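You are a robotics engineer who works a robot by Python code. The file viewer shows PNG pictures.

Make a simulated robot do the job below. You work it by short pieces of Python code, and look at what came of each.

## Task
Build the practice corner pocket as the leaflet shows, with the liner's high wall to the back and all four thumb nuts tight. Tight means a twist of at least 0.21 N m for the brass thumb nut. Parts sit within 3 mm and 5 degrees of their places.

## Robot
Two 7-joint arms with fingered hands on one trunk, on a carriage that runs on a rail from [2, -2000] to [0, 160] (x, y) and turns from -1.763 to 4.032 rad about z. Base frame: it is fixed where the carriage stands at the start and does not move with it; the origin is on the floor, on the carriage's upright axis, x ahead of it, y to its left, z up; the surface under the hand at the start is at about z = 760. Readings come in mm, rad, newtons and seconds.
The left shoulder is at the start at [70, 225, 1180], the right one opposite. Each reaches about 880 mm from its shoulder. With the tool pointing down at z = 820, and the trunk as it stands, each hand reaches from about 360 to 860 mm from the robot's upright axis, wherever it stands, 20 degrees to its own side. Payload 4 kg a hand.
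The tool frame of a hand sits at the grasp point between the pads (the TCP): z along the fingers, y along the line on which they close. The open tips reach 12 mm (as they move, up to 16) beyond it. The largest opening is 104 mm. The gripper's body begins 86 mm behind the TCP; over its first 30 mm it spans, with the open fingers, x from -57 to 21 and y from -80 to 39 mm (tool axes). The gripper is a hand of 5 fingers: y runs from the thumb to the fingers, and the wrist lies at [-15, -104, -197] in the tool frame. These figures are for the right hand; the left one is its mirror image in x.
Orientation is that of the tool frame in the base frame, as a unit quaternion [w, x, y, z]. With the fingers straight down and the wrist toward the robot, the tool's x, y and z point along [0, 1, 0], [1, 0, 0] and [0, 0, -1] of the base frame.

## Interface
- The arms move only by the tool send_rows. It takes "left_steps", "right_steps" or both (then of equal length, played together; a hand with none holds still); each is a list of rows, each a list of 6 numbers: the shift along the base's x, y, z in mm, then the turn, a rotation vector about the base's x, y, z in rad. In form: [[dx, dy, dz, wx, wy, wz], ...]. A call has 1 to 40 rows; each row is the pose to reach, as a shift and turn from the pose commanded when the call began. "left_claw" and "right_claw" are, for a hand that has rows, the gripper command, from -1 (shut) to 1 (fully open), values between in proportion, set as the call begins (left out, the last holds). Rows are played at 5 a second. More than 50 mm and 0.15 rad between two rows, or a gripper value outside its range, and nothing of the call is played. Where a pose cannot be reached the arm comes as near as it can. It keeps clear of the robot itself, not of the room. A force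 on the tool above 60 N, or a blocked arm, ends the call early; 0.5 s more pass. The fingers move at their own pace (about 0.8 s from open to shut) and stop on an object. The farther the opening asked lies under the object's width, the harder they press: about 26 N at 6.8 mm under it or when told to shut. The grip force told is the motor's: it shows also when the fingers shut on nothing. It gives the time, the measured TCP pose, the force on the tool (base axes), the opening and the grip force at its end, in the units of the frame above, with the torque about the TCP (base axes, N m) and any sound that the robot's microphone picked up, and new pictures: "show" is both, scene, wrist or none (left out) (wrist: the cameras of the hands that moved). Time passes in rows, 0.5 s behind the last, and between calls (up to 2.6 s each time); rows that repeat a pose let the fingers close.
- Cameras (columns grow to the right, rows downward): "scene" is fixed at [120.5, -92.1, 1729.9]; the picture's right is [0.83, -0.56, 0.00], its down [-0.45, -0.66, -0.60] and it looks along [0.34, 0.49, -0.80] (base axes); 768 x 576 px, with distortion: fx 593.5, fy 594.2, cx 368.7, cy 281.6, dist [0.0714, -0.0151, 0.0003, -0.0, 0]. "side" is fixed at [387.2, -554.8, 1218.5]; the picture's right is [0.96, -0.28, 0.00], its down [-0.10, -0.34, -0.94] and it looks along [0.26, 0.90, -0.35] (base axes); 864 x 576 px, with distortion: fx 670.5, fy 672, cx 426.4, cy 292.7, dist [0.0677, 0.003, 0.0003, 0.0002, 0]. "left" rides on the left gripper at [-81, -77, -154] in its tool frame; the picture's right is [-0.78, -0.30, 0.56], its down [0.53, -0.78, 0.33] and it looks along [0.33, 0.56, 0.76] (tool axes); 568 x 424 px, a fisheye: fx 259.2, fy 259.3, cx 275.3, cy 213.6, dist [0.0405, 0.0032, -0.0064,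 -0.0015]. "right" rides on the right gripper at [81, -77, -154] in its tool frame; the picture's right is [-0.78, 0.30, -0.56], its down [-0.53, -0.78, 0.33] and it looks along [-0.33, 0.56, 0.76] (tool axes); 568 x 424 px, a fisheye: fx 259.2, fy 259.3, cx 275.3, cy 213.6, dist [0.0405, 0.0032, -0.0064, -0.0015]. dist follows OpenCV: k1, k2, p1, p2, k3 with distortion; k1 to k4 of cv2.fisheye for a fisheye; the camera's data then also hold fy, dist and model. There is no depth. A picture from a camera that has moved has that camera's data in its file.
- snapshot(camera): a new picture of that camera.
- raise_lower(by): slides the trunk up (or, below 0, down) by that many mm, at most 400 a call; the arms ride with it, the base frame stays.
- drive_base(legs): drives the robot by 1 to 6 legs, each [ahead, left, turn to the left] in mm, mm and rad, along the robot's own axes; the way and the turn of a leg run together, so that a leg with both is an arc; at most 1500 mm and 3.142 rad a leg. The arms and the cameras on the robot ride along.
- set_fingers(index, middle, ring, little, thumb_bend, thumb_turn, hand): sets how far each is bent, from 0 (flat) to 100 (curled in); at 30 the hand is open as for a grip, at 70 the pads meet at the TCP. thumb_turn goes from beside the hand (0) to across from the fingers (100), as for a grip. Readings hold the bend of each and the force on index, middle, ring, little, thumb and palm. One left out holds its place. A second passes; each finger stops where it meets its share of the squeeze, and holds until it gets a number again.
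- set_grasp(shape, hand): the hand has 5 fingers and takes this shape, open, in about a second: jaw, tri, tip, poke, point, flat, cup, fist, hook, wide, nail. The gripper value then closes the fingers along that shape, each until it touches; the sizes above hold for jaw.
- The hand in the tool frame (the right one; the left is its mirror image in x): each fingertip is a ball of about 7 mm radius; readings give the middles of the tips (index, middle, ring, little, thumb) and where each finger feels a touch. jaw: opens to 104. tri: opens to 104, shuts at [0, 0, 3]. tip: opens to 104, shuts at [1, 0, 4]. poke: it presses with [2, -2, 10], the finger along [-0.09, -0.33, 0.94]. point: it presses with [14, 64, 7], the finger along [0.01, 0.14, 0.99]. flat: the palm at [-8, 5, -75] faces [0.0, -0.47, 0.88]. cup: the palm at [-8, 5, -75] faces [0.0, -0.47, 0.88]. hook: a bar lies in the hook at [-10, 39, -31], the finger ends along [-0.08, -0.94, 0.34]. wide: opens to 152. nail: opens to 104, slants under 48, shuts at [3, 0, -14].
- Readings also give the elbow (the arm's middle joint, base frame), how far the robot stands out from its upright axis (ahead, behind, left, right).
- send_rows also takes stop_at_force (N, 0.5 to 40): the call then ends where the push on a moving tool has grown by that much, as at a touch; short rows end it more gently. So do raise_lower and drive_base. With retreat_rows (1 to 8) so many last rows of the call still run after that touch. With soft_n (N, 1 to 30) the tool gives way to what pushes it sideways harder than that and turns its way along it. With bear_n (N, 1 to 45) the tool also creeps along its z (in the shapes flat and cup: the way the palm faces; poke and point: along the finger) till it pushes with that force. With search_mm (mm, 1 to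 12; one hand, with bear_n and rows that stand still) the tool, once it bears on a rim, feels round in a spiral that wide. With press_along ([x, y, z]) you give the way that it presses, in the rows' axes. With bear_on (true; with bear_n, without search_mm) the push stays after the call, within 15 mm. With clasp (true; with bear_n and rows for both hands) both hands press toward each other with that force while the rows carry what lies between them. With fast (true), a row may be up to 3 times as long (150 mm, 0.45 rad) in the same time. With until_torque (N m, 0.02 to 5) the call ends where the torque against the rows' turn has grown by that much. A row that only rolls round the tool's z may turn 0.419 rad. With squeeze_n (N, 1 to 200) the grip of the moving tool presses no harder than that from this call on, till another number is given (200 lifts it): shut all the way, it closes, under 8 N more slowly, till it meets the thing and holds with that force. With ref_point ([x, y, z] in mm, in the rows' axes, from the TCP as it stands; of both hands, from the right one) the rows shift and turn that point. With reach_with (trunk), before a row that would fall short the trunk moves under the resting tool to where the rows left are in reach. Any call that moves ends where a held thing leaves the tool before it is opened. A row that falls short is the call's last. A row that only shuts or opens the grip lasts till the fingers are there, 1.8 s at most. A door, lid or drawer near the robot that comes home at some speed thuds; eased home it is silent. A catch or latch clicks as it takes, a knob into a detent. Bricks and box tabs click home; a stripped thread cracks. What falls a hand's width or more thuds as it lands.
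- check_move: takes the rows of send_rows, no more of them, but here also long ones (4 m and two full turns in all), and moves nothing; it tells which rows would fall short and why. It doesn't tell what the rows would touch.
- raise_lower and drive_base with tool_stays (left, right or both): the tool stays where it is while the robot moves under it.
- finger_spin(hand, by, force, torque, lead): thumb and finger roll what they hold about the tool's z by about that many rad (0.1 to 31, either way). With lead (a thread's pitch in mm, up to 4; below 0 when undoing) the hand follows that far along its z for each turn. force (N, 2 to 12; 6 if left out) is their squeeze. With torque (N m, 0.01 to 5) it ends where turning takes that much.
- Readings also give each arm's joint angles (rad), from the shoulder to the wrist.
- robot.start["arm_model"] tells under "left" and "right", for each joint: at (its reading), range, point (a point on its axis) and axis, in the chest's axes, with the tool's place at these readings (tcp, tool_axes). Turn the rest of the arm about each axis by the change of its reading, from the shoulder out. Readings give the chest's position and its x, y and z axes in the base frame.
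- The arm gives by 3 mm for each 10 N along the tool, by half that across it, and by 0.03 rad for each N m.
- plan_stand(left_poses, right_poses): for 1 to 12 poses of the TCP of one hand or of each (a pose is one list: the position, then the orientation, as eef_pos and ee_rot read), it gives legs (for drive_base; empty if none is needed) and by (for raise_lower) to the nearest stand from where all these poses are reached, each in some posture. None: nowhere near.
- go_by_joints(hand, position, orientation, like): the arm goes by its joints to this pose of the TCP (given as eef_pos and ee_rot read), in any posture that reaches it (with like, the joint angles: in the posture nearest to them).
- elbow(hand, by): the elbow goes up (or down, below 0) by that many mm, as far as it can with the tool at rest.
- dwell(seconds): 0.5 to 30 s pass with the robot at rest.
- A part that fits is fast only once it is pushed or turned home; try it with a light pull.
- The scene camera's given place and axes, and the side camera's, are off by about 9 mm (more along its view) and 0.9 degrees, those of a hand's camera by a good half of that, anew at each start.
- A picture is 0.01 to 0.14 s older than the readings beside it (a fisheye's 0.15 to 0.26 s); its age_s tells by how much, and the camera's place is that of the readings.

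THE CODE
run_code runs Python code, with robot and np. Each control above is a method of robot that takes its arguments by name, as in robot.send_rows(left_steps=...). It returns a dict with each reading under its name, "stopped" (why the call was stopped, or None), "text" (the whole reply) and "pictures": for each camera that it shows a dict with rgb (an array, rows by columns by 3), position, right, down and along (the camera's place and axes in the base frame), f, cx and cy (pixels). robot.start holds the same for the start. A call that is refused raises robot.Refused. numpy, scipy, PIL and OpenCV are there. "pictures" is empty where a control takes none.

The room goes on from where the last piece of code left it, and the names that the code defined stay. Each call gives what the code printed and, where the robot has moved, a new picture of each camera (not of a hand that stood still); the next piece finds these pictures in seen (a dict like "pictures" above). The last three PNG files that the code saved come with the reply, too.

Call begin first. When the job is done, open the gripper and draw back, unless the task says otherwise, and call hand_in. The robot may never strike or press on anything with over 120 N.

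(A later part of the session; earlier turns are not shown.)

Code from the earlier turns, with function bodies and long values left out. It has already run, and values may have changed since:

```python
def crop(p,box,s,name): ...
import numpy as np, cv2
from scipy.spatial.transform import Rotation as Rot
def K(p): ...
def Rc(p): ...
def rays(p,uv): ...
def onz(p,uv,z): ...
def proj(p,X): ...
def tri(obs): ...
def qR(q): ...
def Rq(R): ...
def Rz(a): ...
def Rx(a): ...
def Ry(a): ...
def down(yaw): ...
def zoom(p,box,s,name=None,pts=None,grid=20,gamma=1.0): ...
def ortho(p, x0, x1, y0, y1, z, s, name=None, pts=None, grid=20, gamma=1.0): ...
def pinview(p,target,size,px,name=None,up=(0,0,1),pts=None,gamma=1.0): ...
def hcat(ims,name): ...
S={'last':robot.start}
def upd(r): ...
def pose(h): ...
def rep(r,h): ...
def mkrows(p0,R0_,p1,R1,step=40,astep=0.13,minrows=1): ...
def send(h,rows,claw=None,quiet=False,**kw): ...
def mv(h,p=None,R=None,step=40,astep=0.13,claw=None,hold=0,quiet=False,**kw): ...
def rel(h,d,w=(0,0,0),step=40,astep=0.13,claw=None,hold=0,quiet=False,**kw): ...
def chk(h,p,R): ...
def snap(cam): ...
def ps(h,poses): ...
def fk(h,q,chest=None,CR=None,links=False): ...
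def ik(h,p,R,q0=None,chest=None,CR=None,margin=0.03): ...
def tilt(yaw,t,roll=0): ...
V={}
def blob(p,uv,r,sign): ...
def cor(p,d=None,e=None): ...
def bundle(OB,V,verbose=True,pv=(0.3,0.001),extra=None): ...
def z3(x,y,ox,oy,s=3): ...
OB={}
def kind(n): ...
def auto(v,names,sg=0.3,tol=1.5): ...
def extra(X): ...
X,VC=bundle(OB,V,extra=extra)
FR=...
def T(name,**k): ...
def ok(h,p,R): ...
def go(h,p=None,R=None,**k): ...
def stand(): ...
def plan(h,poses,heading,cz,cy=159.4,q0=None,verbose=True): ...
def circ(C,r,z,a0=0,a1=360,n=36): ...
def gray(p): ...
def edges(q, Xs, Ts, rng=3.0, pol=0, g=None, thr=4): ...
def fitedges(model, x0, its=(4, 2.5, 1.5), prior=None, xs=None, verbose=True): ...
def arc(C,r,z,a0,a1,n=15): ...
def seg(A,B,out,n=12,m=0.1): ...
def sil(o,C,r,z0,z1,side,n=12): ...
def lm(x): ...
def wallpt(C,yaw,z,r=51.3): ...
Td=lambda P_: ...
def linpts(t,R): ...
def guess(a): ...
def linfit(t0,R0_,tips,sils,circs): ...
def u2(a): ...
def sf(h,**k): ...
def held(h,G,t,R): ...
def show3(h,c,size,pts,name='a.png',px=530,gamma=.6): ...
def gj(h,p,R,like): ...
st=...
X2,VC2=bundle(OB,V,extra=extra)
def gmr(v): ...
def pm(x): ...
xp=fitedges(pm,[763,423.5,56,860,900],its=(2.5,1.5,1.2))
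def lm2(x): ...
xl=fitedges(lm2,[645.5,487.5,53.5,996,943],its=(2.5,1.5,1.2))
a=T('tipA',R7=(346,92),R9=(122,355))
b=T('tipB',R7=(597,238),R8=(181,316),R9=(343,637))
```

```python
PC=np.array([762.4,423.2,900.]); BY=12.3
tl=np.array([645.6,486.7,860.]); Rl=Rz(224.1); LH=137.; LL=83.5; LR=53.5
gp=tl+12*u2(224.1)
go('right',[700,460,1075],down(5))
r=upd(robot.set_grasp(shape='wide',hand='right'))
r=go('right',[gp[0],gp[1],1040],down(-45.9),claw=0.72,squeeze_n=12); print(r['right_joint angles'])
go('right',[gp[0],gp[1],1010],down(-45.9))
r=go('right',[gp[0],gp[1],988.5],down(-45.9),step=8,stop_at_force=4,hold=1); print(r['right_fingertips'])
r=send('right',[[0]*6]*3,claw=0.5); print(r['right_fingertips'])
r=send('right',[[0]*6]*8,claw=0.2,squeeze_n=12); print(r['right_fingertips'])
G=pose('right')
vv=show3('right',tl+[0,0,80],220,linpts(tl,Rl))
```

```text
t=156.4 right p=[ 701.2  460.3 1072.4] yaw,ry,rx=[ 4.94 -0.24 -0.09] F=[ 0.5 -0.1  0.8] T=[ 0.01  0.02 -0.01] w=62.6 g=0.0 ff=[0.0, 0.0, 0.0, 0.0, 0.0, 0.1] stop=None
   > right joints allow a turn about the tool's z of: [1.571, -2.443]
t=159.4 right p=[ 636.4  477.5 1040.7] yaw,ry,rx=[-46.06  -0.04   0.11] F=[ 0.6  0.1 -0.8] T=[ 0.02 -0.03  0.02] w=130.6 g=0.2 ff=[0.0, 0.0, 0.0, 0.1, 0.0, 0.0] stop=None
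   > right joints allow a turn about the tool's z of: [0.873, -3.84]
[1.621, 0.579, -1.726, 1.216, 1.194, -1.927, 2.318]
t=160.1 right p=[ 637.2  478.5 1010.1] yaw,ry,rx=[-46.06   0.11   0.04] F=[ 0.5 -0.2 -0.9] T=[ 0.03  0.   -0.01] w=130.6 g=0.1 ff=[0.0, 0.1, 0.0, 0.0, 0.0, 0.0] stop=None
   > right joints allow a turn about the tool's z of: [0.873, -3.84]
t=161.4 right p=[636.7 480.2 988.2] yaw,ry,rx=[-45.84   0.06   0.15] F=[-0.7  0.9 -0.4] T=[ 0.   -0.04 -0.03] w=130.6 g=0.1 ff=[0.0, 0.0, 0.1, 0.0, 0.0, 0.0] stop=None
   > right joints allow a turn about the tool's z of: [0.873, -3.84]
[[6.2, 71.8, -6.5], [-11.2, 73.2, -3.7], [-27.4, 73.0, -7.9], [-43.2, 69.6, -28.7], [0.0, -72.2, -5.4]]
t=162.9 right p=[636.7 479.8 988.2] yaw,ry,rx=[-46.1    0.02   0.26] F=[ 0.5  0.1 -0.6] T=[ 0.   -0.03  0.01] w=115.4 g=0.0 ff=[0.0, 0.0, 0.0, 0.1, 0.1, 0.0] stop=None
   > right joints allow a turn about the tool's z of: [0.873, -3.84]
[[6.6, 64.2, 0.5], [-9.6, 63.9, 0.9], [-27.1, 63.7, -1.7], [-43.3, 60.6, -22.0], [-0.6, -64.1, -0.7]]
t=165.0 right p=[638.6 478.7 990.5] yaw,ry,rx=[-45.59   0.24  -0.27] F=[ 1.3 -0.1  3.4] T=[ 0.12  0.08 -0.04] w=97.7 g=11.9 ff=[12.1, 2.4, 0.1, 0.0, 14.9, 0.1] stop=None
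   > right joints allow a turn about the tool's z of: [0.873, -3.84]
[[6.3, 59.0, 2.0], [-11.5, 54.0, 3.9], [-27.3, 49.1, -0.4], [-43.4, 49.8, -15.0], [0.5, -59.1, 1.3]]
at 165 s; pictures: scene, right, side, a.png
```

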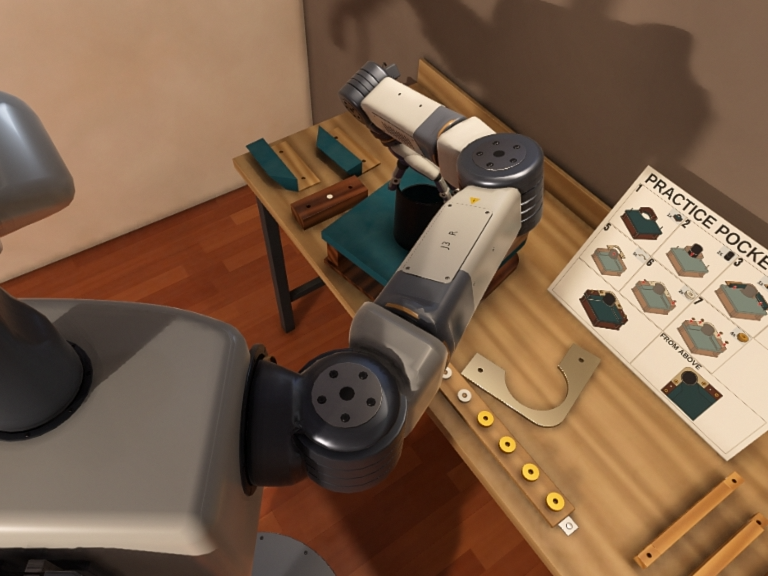

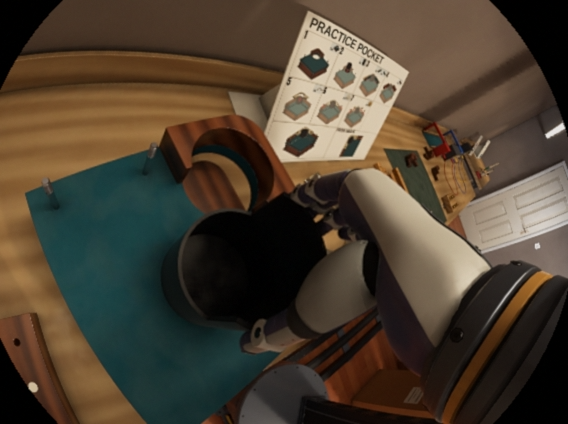

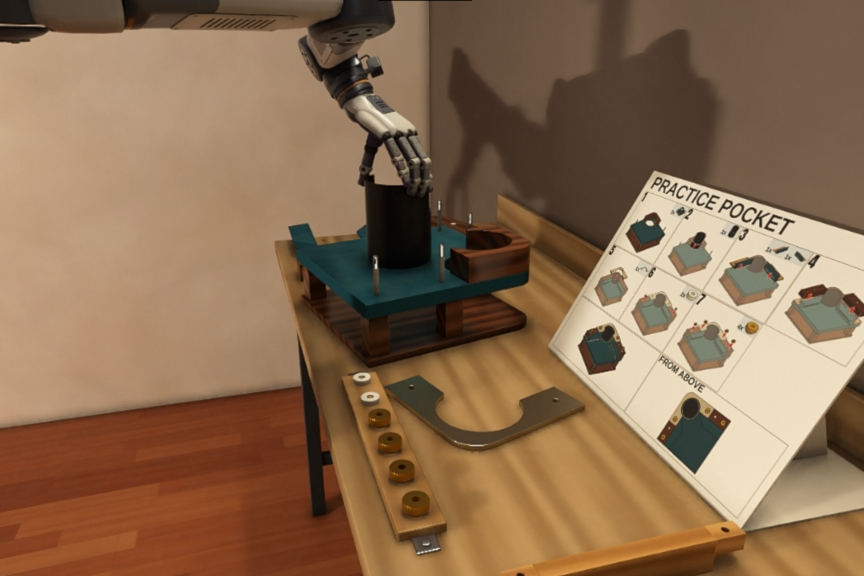

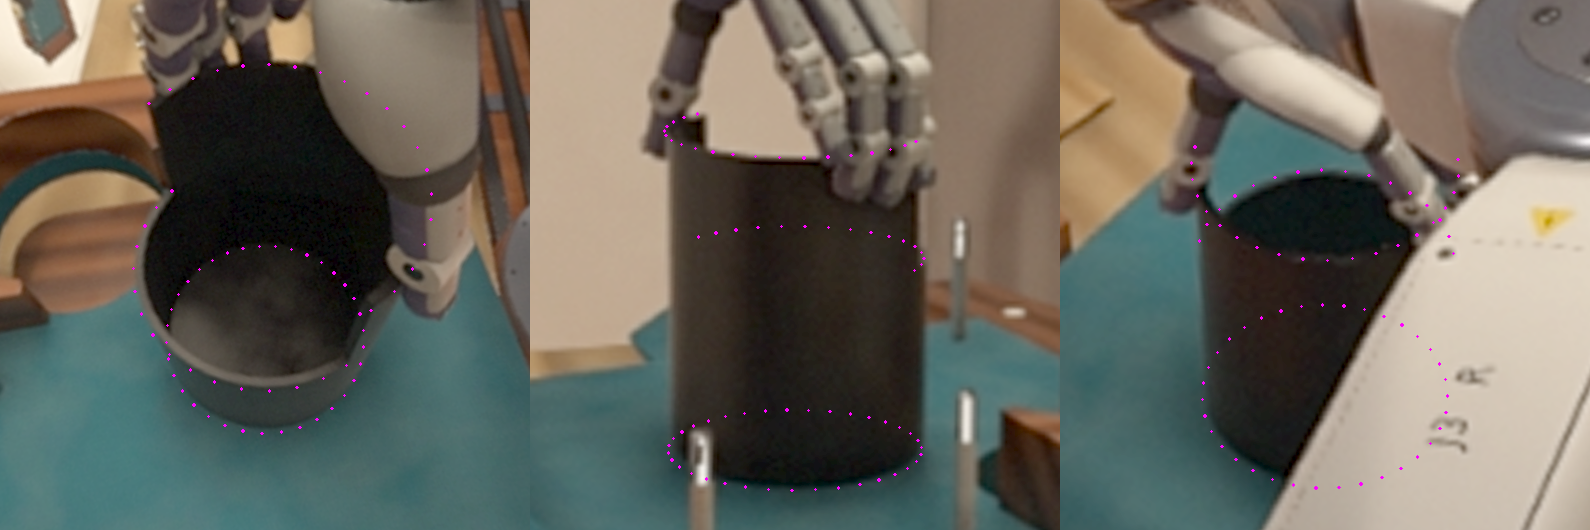

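```python
def target(G,t,R,t_new,R_new):
    Q=R_new@R.T; return Q@(G[0]-t)+np.array(t_new,float),Q@G[1]
r=rel('right',[0,0,20],step=5,hold=1); print(r['right_fingertips'])
r=rel('right',[0,0,42],step=12)
pm_,Rm=target(G,tl,Rl,[700,455,922],Rz(224.1+50)); go('right',pm_,Rm,step=15,astep=.07)
pt,Rt=target(G,tl,Rl,[762.4,423.2,915],Rz(-32.7)); r=go('right',pt,Rt,step=15,astep=.07,hold=2); print(r['right_fingertips'])
t,R=held('right',G,tl,Rl); vv=show3('right',t+[0,0,60],220,linpts(t,R))
```

```text
t=166.1 right p=[ 636.4  478.2 1006.8] yaw,ry,rx=[-45.59  -0.02  -0.26] F=[ 0.1 -0.2 -1. ] T=[-0.03  0.01  0.02] w=97.8 g=12.1 ff=[12.1, 2.6, 0.1, 0.1, 14.7, 0.0] stop=None
   > right joints allow a turn about the tool's z of: [0.873, -3.84]
[[6.3, 59.0, 2.0], [-11.5, 54.0, 3.9], [-27.3, 49.1, -0.4], [-43.4, 49.8, -15.0], [0.5, -59.1, 1.3]]
t=167.3 right p=[ 635.9  478.7 1050.1] yaw,ry,rx=[-45.59  -0.08  -0.4 ] F=[-0.6  0.3 -1.7] T=[ 0.01  0.01 -0.03] w=97.2 g=11.7 ff=[12.0, 2.9, 0.1, 0.1, 14.3, 0.1] stop=None
   > right joints allow a turn about the tool's z of: [0.873, -3.84]
t=170.4 right p=[ 702.3  444.2 1052.6] yaw,ry,rx=[ 4.3   0.33 -0.15] F=[ 0.   0.2 -1.2] T=[ 0.    0.   -0.02] w=97.2 g=12.1 ff=[11.8, 2.8, 0.0, 0.0, 14.1, 0.0] stop=None
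   > right joints allow a turn about the tool's z of: [1.571, -2.443]
t=174.0 right p=[ 772.6  418.1 1045.5] yaw,ry,rx=[57.59 -0.1  -0.33] F=[ 0.5  0.  -1.4] T=[0.   0.01 0.01] w=103.3 g=11.9 ff=[11.8, 2.0, 0.0, 0.0, 13.3, 0.0] stop=None
   > right joints allow a turn about the tool's z of: [2.094, -1.047]
[[6.3, 59.2, 3.6], [-11.5, 54.0, 3.9], [-27.3, 49.1, -0.4], [-43.4, 49.8, -15.0], [0.4, -60.1, 1.2]]
at 174 s; pictures: scene, right, side, a.png
```

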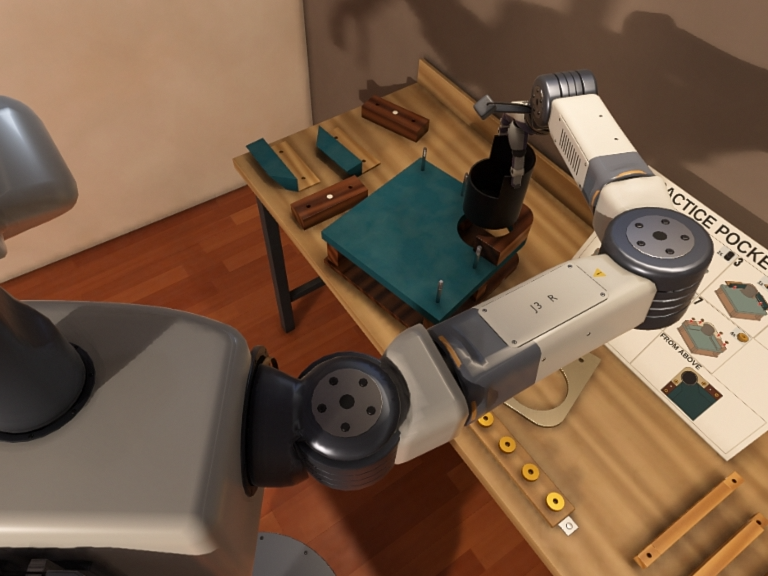

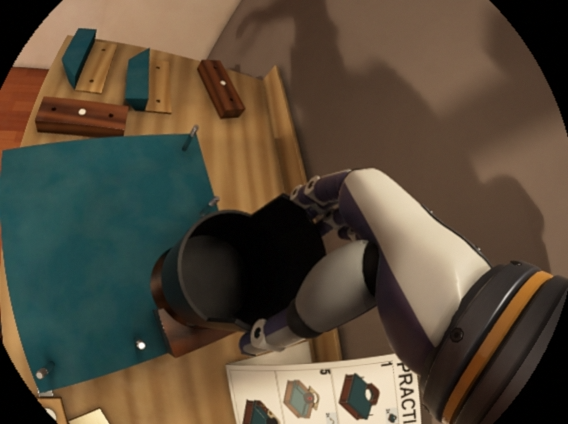

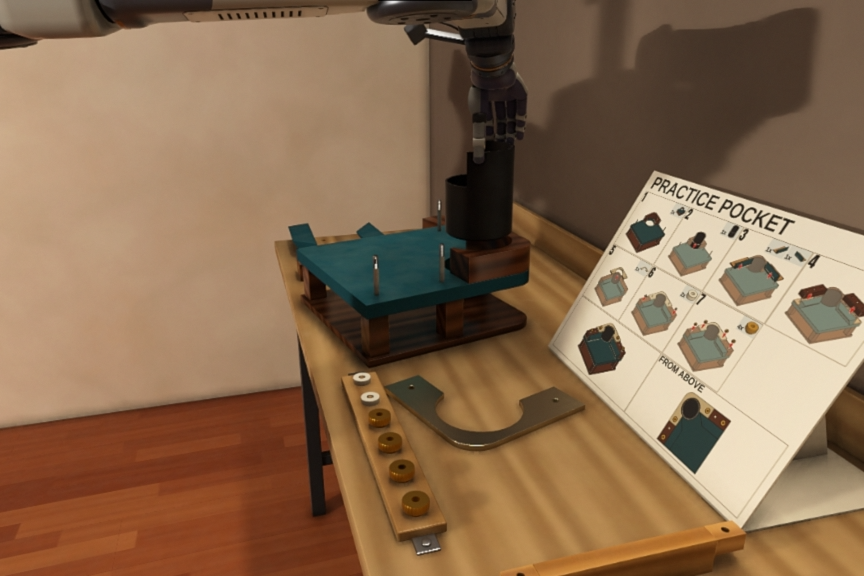

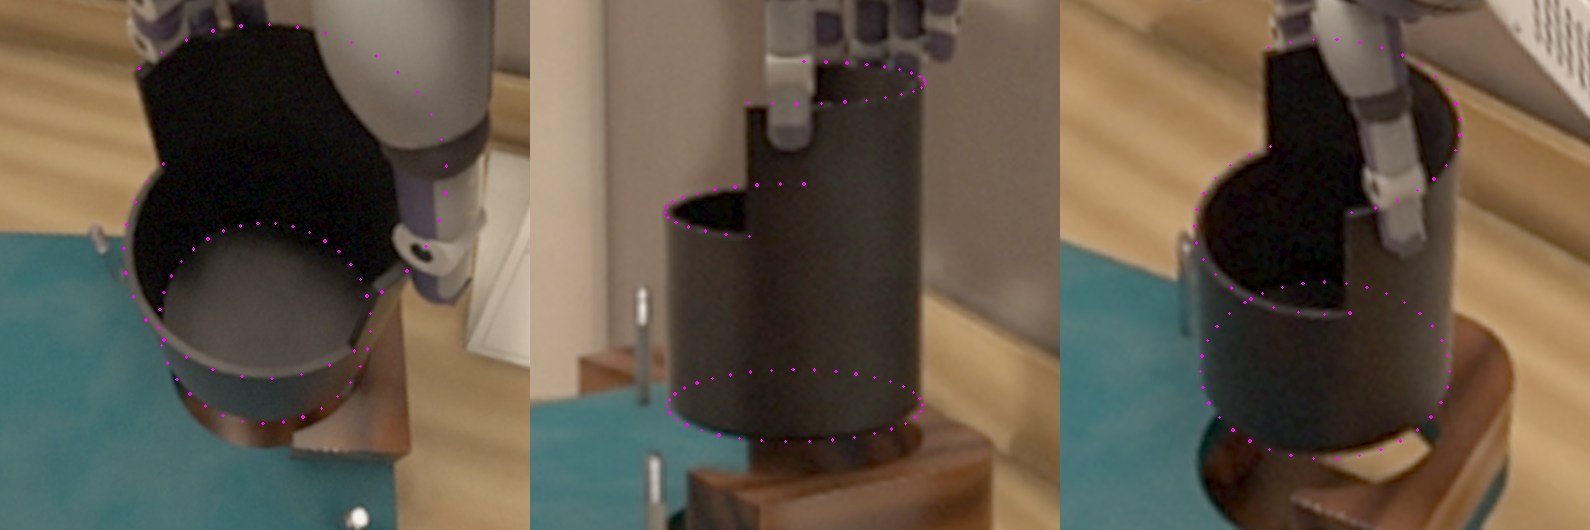

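```python
def xf(c,t,R): return c[0]@R.T+t,c[1]@R.T,c[2]@R.T
def linmodel(t0,R0_,vv,parts):
    def m(x):
        t=x[:3]; R=Rot.from_rotvec(x[3:6]).as_matrix()@R0_; o=[]
        for k,kind_,a,pol in parts:
            v=vv[k]; ol=(v['position']-t)@R
            if kind_=='sil': c=sil(ol,[0,0],LR,a[1],a[2],a[0])
            elif kind_=='arc': c=arc([0,0],a[0],a[1],a[2],a[3])
            elif kind_=='vert': u=u2(a[0]); c=seg(u*a[1]+[0,0,LL],u*a[1]+[0,0,LH],u2(a[0]+90*np.sign(a[0])))
            o.append((v,*xf(c,t,R),pol))
        return o
    return m
parts=[(1,'sil',(1,20,120),1),(1,'sil',(-1,10,75),1),(1,'arc',(LR,0,-130,-100),1),(1,'arc',(LR,LL,120,170),1),(1,'vert',(-98,LR),1),
(2,'sil',(1,30,110),1),(2,'sil',(-1,5,30),1),(2,'arc',(LR,0,-100,-70),1),(2,'arc',(LR,LL,105,150),1),(2,'vert',(98,LR),1),
(0,'arc',(LR-4,LL,150,240),1),(0,'arc',(LR,LH,50,90),1),(0,'vert',(98,LR),1),(0,'arc',(LR,0,170,205),1)]
x=fitedges(linmodel(t,R,vv,parts),np.r_[t,0,0,0],its=(2.5,1.5,1.2))
tf=x[:3]; Rf=Rot.from_rotvec(x[3:6]).as_matrix()@R; print(t,tf,np.degrees(x[3:]),Rot.from_matrix(Rf).as_euler('ZYX',degrees=True))
hcat([pinview(v,tf+[0,0,60],200,530,pts=linpts(tf,Rf),gamma=.6) for v in vv],'a.png')
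```

```text
fit [765.32 423.45 914.99  -0.01  -0.02   0.01] n 164 med 0.26 [(12, 0.42), (12, 0.19), (15, 0.22), (14, 0.18), (8, -0.08), (11, 0.14), (12, -0.02), (15, 0.6), (15, 0.57), (12, -0.1), (15, -0.08), (8, 0.07), (12, 0.01), (3, -0.0)]
[763.73 423.66 914.99] [765.32 423.45 914.99] [-0.61 -1.25  0.52] [-32.2   -1.44   0.49]
at 174 s; pictures: a.png
```

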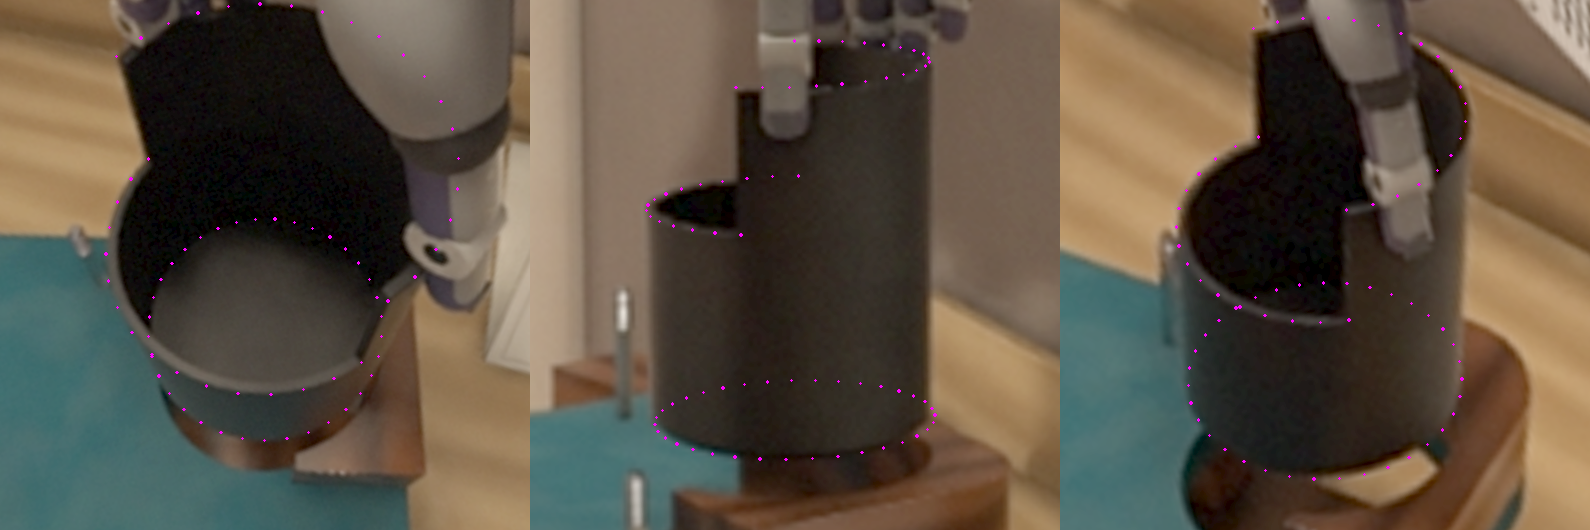

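```python
G=pose('right'); tl,Rl=tf.copy(),Rf.copy()
pt,Rt=target(G,tl,Rl,[762.4,423.2,908],Rz(-32.7)); r=go('right',pt,Rt,step=5,hold=1)
print(held('right',G,tl,Rl)[0])
pt,Rt=target(G,tl,Rl,[762.4,423.2,845],Rz(-32.7)); r=go('right',pt,Rt,step=5,stop_at_force=3)
print(held('right',G,tl,Rl)[0])
if not r['stopped']:
    pt,Rt=target(G,tl,Rl,[762.4,423.2,786],Rz(-32.7)); r=go('right',pt,Rt,step=5,stop_at_force=3)
t,R=held('right',G,tl,Rl); print(t); vv=show3('right',t+[0,0,70],220,linpts(t,R))
```

```text
t=174.8 right p=[ 772.4  416.3 1038.5] yaw,ry,rx=[57.12  0.8   1.08] F=[ 0.1 -0.1 -1.6] T=[-0.05  0.    0.01] w=103.3 g=12.1 ff=[11.6, 2.2, 0.0, 0.1, 13.3, 0.1] stop=None
   > right joints allow a turn about the tool's z of: [2.094, -0.873]
[761.37 421.74 908.26]
t=177.9 right p=[772.7 418.  973.8] yaw,ry,rx=[57.01  0.26  0.88] F=[-0.8 -0.6 -1.3] T=[-0.05  0.02 -0.01] w=103.2 g=11.9 ff=[11.3, 1.9, 0.1, 0.0, 13.6, 0.1] stop=None
   > right joints allow a turn about the tool's z of: [2.094, -0.873]
[762.73 424.24 843.51]
t=180.5 right p=[774.4 417.6 933.4] yaw,ry,rx=[57.12  0.31  1.46] F=[-1.2  0.7 -2.9] T=[-0.01  0.    0.03] w=103.0 g=11.8 ff=[11.4, 2.0, 0.0, 0.0, 13.1, 0.0] stop=stopped in row 11 (right hand): the force on the tool changed by as much as was asked; the commanded pose now lies on the row's line, as far along as the tool got
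   > right joints allow a turn about the tool's z of: [2.094, -0.873]
   > stopped in row 11 (right hand): the force on the tool changed by as much as was asked; the commanded pose now lies on the row's line, as far along as the tool got
[763.24 424.44 803.24]
at 180 s; pictures: scene, right, side, a.png
```

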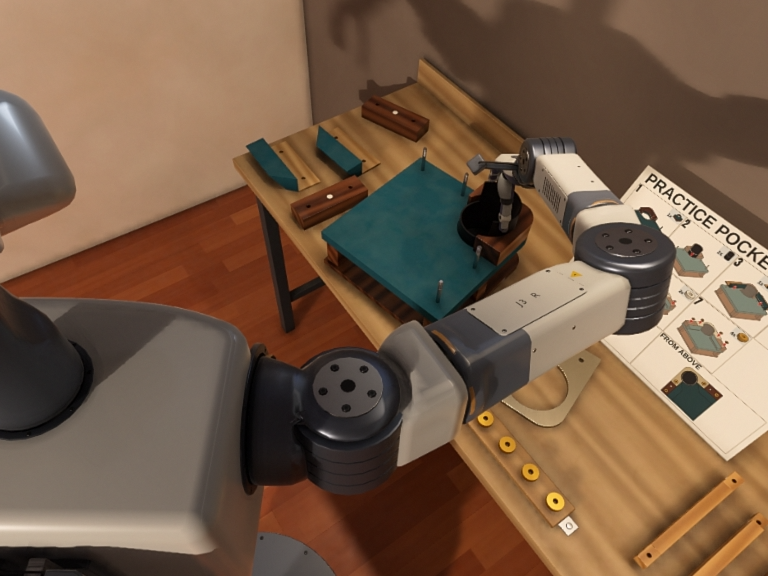

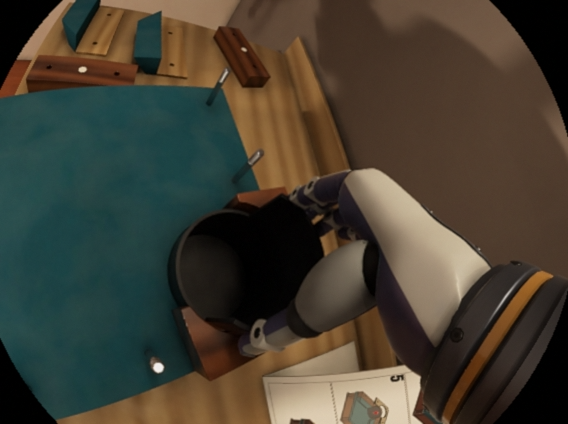

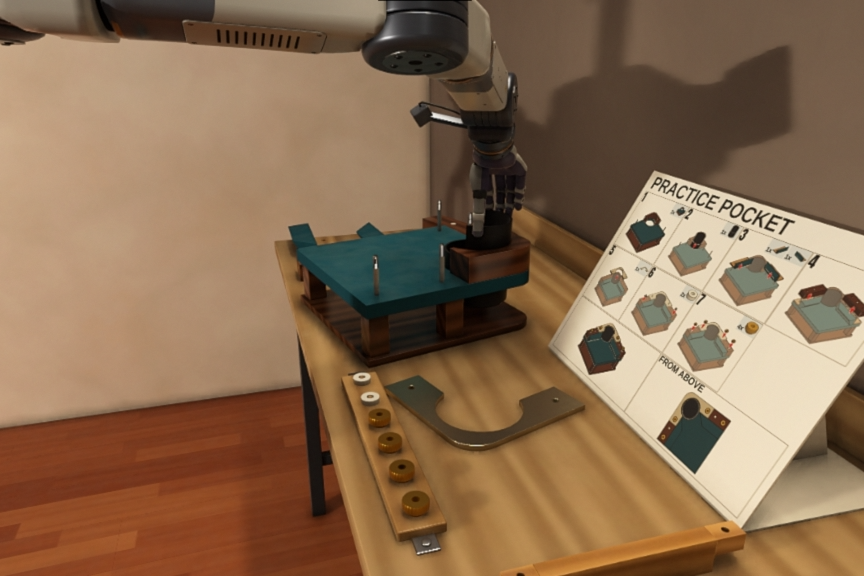

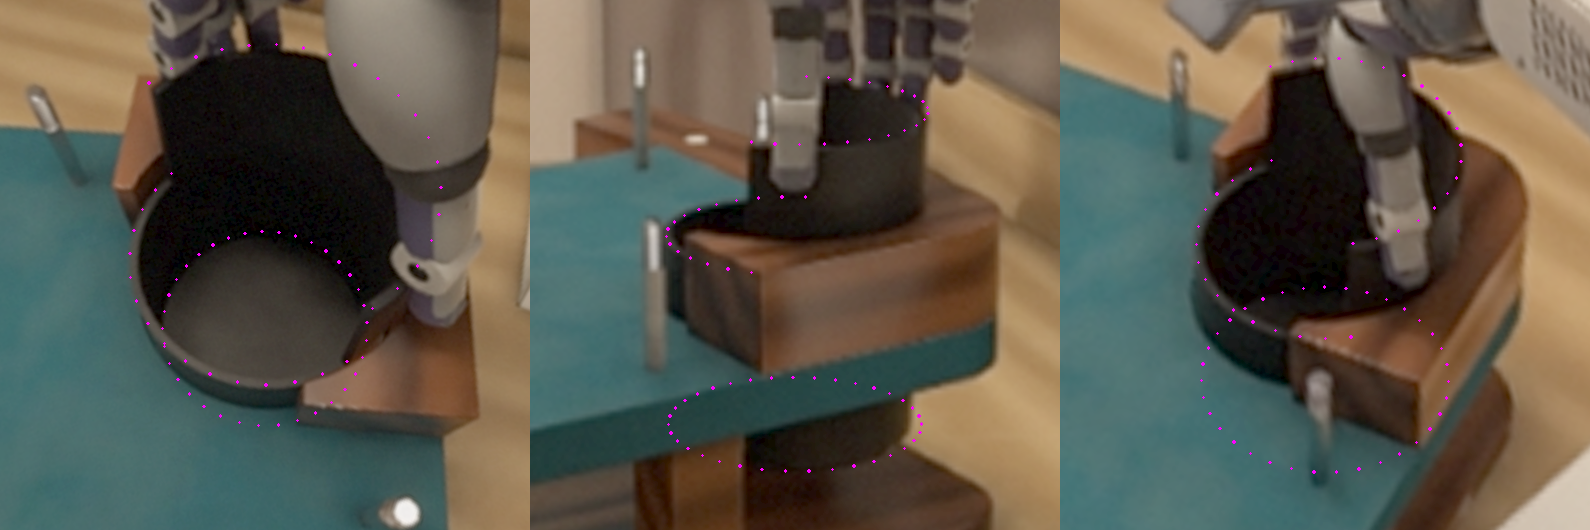

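```python
r=upd(robot.dwell(seconds=1.5)); print(r['right_mean force'])
vv=[cor(snap(k)) for k in ('right','side','scene')]
t,R=held('right',G,tl,Rl)
parts=[(1,'sil',(1,2,14),1),(1,'sil',(1,103,128),1),(1,'sil',(-1,62,80),1),(1,'arc',(LR,LL,120,170),1),(1,'vert',(-98,LR),0),(1,'arc',(LR,0,-75,-30),1),
(2,'sil',(1,105,130),1),(2,'sil',(-1,62,80),1),(2,'arc',(LR,LL,135,170),1),(2,'vert',(98,LR),1),
(0,'arc',(LR-4,LL,150,225),1),(0,'arc',(LR,LH,50,90),1),(0,'vert',(98,LR),1)]
x=fitedges(linmodel(t,R,vv,parts),np.r_[t,0,0,0],its=(3,2,1.2))
tf=x[:3]; Rf=Rot.from_rotvec(x[3:6]).as_matrix()@R; print(t,tf,np.degrees(x[3:]),Rot.from_matrix(Rf).as_euler('ZYX',degrees=True),'top',tf+Rf[:,2]*LH)
hcat([pinview(v,tf+[0,0,60],200,530,pts=linpts(tf,Rf),gamma=.6) for v in vv],'a.png')
```

```text
[-1.55, -0.01, -2.75]
fit [757.4  422.   804.06  -0.01   0.04   0.01] n 142 med 0.28 [(12, 0.08), (12, -0.01), (12, -0.18), (15, 0.12), (8, -0.27), (10, 0.02), (7, -0.16), (8, -0.19), (15, 0.78), (11, -0.34), (15, -0.01), (9, -0.1), (8, 0.07)]
[763.24 424.54 803.34] [757.4  422.   804.06] [-0.82  2.25  0.5 ] [-32.21   1.81  -1.81] top [763.37 423.35 940.92]
at 182 s; pictures: scene, side, a.png
```

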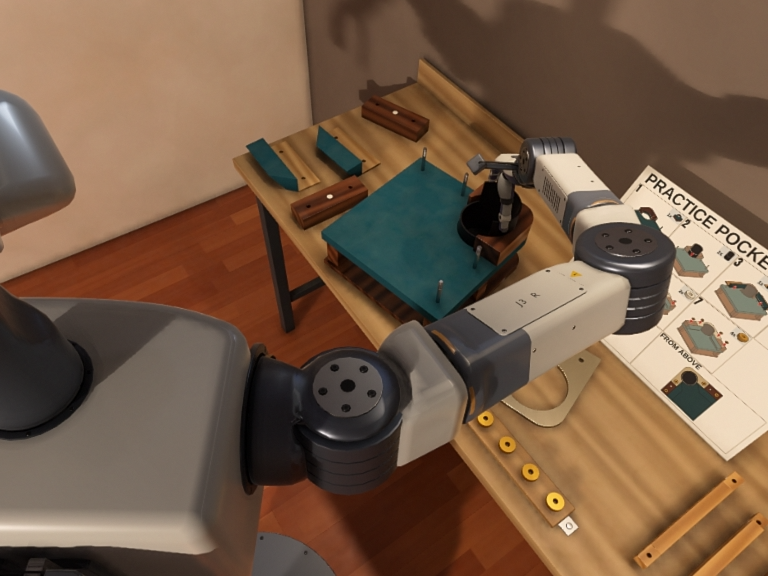

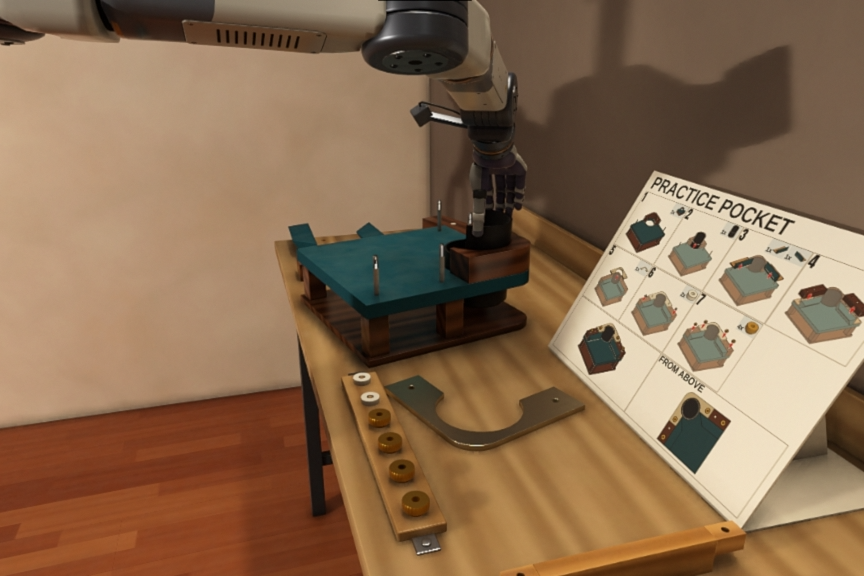

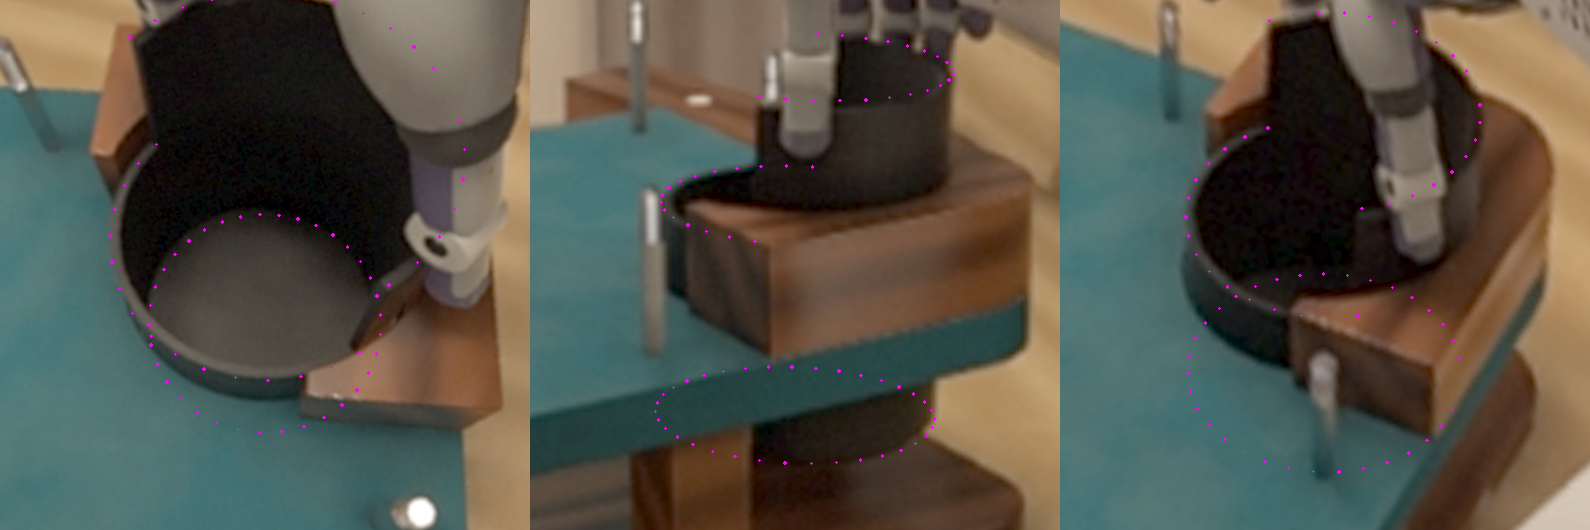

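```python
def mf(h,s=1.0):
    r=upd(robot.dwell(seconds=s)); print('  mean F',r[h+'_mean force'],'T',r[h+'_ft_torque'],'p',r[h+'_eef_pos']); return np.array(r[h+'_mean force'])
rel('right',[-2,0,0],hold=1); mf('right',1.5)
rel('right',[0,0,-8],step=2,stop_at_force=5); mf('right',1.5)
vv=[cor(snap(k)) for k in ('right','side','scene')]
t,R=held('right',G,tl,Rl); t=t+[-4,-1,0]; R=Ry(1.5)@R
x=fitedges(linmodel(t,R,vv,parts),np.r_[t,0,0,0],its=(3,2,1.2))
tf=x[:3]; Rf=Rot.from_rotvec(x[3:6]).as_matrix()@R; print(t,tf,Rot.from_matrix(Rf).as_euler('ZYX',degrees=True),'top',tf+Rf[:,2]*LH)
hcat([pinview(v,tf+[0,0,60],200,530,pts=linpts(tf,Rf),gamma=.5) for v in vv],'a.png')
```

```text
t=182.5 right p=[773.8 417.6 935.6] yaw,ry,rx=[57.01  0.35  1.57] F=[ 0.   0.6 -0.8] T=[ 0.   -0.02 -0.03] w=103.0 g=11.9 ff=[11.8, 2.2, 0.1, 0.1, 13.0, 0.1] stop=None
   > right joints allow a turn about the tool's z of: [2.094, -0.873]
  mean F [0.23, 0.87, -1.17] T [0.05, -0.03, 0.01] p [773.8, 417.4, 935.4]
t=185.2 right p=[772.4 417.3 926.3] yaw,ry,rx=[57.01  0.2   1.49] F=[1.3 1.6 0.2] T=[ 0.   -0.02 -0.03] w=103.1 g=12.0 ff=[12.7, 2.4, 0.1, 0.0, 12.5, 0.0] stop=None
   > right joints allow a turn about the tool's z of: [0.0, -0.873]
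  mean F [1.02, 1.95, -0.87] T [0.02, -0.01, 0.0] p [772.3, 417.0, 926.2]
fit [757.53 422.13 796.31  -0.01  -0.01   0.01] n 128 med 0.27 [(12, -0.08), (8, -0.55), (4, 0.41), (15, 0.08), (9, 0.02), (11, 0.24), (6, 0.2), (10, -0.46), (14, 0.69), (8, -0.11), (15, -0.32), (10, 0.04), (6, 0.09)]
[757.23 423.11 796.04] [757.53 422.13 796.31] [-31.99   0.9   -0.93] top [760.52 422.87 933.27]
at 187 s; pictures: scene, right, side, a.png
```

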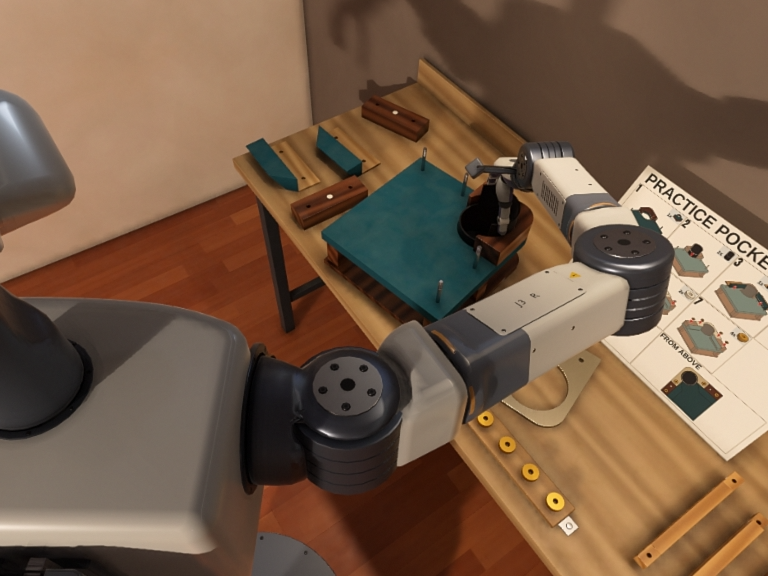

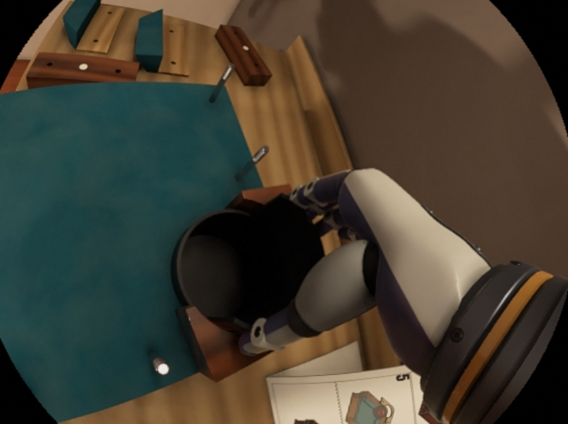

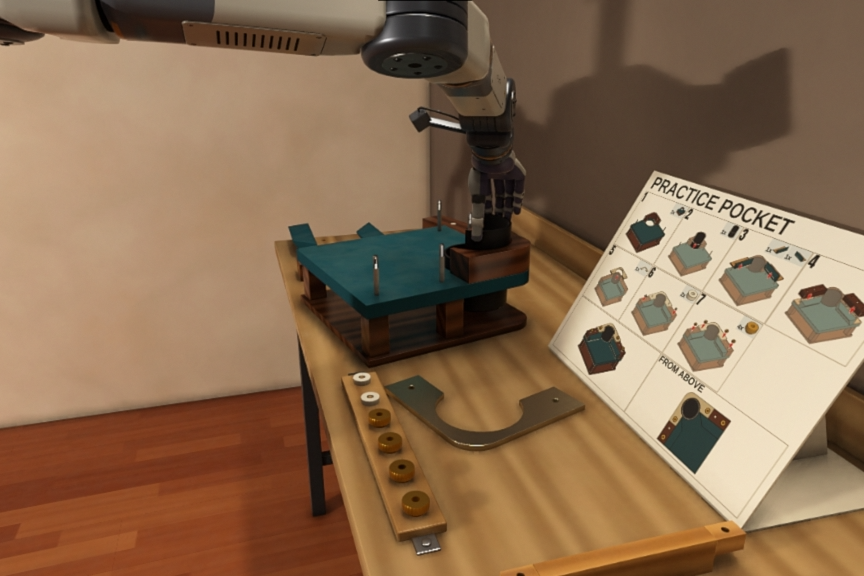

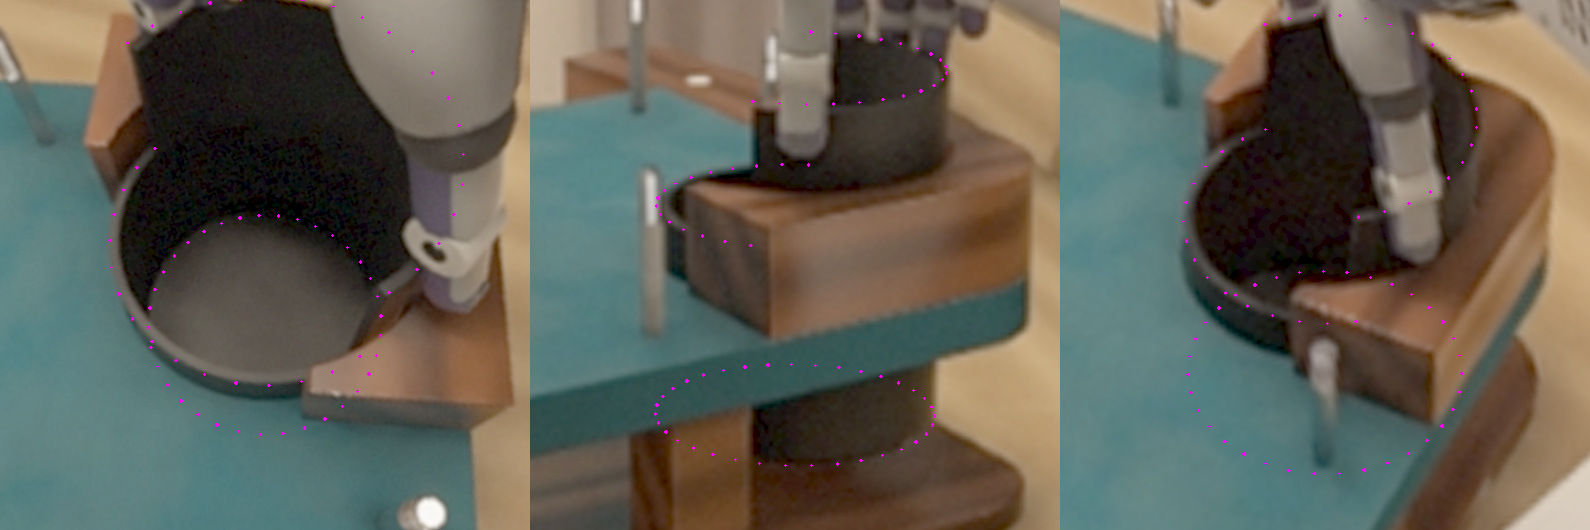

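```python
p1,R1=pose('right')
r=go('right',[773.2,418.4,912.5],R1,step=2,stop_at_force=5); mf('right',1.0)
r=send('right',[[0]*6]*5,squeeze_n=2,claw=0.2)
r=send('right',[[0]*6]*4,claw=0.42)
r=send('right',[[0]*6]*2,claw=0.65)
r=rel('right',[0,0,60],step=12,hold=2)
t=np.array([761.8,423.2,770]); R=Rz(-32.5); vv=show3('right',t+[0,0,80],220,linpts(t,R),gamma=.5)
```

```text
t=188.4 right p=[771.7 418.6 914.3] yaw,ry,rx=[57.01  0.09  1.53] F=[-0.8 -1.6  1.7] T=[ 0.   -0.07  0.03] w=103.0 g=12.2 ff=[10.7, 3.5, 0.0, 0.0, 14.1, 0.0] stop=None
   > right joints allow a turn about the tool's z of: [0.0, 0.0]
  mean F [-0.5, -0.93, 1.38] T [0.1, -0.12, 0.0] p [771.6, 418.6, 914.2]
t=190.9 right p=[772.3 419.  914.2] yaw,ry,rx=[57.12  0.53  1.4 ] F=[0.1 1.2 2.4] T=[ 0.03  0.03 -0.02] w=98.0 g=2.0 ff=[5.0, 0.3, 0.0, 0.1, 3.4, 0.0] stop=None
   > right joints allow a turn about the tool's z of: [0.0, 0.0]
t=193.6 right p=[772.3 418.9 914.2] yaw,ry,rx=[57.13  0.67  1.47] F=[0.5 0.6 0.2] T=[ 0.05 -0.01 -0.01] w=107.2 g=0.0 ff=[0.5, 0.0, 0.1, 0.1, 0.1, 0.1] stop=None
   > right joints allow a turn about the tool's z of: [0.0, -0.698]
t=194.6 right p=[772.2 418.9 914.2] yaw,ry,rx=[57.13  0.67  1.47] F=[-0.4  0.4  0.2] T=[0.02 0.   0.01] w=124.7 g=0.1 ff=[0.0, 0.0, 0.0, 0.1, 0.1, 0.0] stop=None
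   > right joints allow a turn about the tool's z of: [0.0, -0.698]
t=196.0 right p=[772.  418.5 974.2] yaw,ry,rx=[57.13  0.67  1.47] F=[ 0.1 -0.2  0.2] T=[-0.01  0.   -0.01] w=124.6 g=0.1 ff=[0.0, 0.0, 0.0, 0.1, 0.0, 0.1] stop=None
   > right joints allow a turn about the tool's z of: [2.094, -0.873]
at 196 s; pictures: scene, right, side, a.png
```

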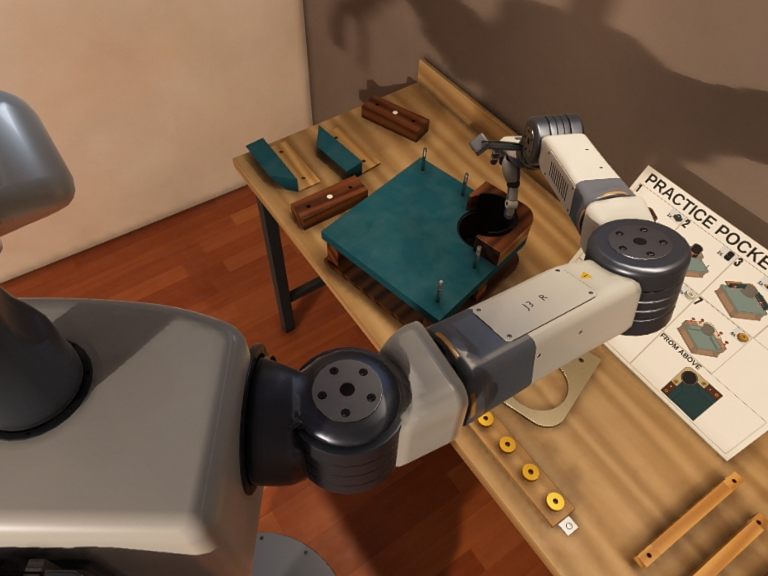

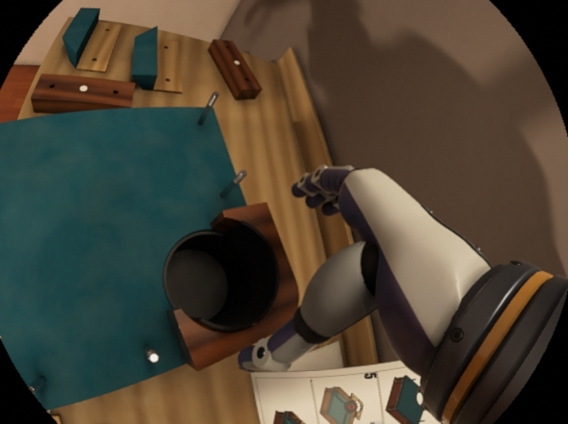

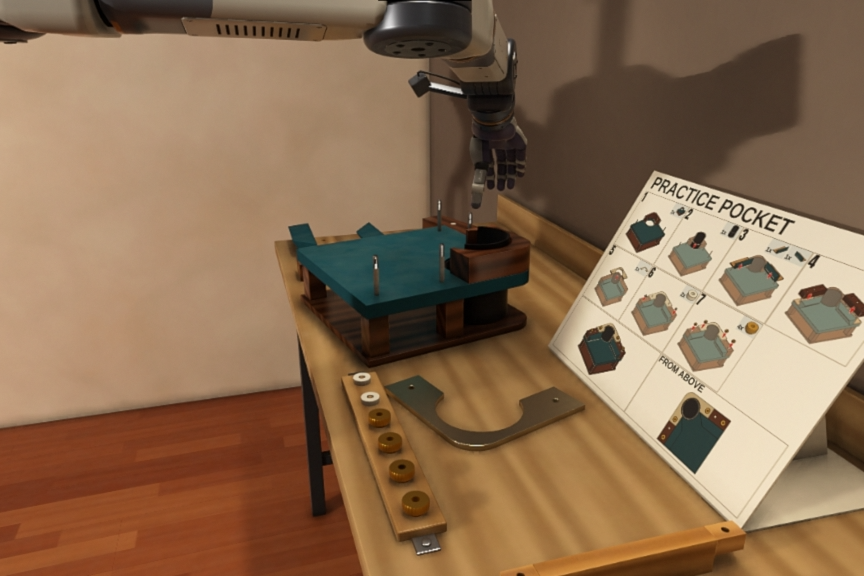

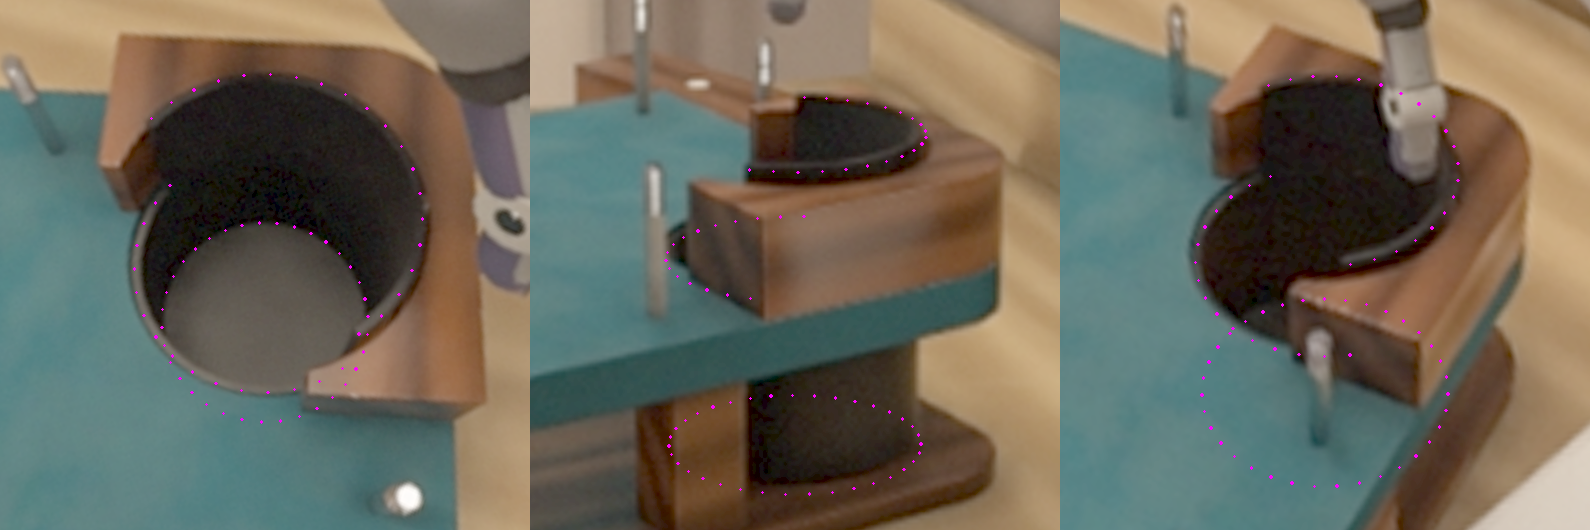

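```python
V['R10']=vv[0]
go('right',[850,430,975],down(45),hold=2); V['R11']=snap('right'); v=cor(V['R11'])
t=np.array([762.4,423.2,770]); R=Rz(-32.7)
hcat([ortho(v,690,840,350,500,906.5,5,grid=10,gamma=.5,pts=circ(t,53.5,0,-32.7-98,-32.7+98,15)),ortho(v,690,840,350,500,855,5,grid=10,gamma=.5,pts=circ(t,53.5,0,-32.7+98,-32.7+262,15))],'a.png')
```

```text
t=197.4 right p=[851.3 429.6 974.1] yaw,ry,rx=[45.08 -0.47  0.07] F=[-0.5 -0.5 -0.1] T=[-0.01 -0.03 -0.02] w=124.6 g=0.1 ff=[0.0, 0.0, 0.0, 0.0, 0.1, 0.1] stop=None
   > right joints allow a turn about the tool's z of: [1.222, -0.349]
at 197 s; pictures: scene, right, side, a.png
```

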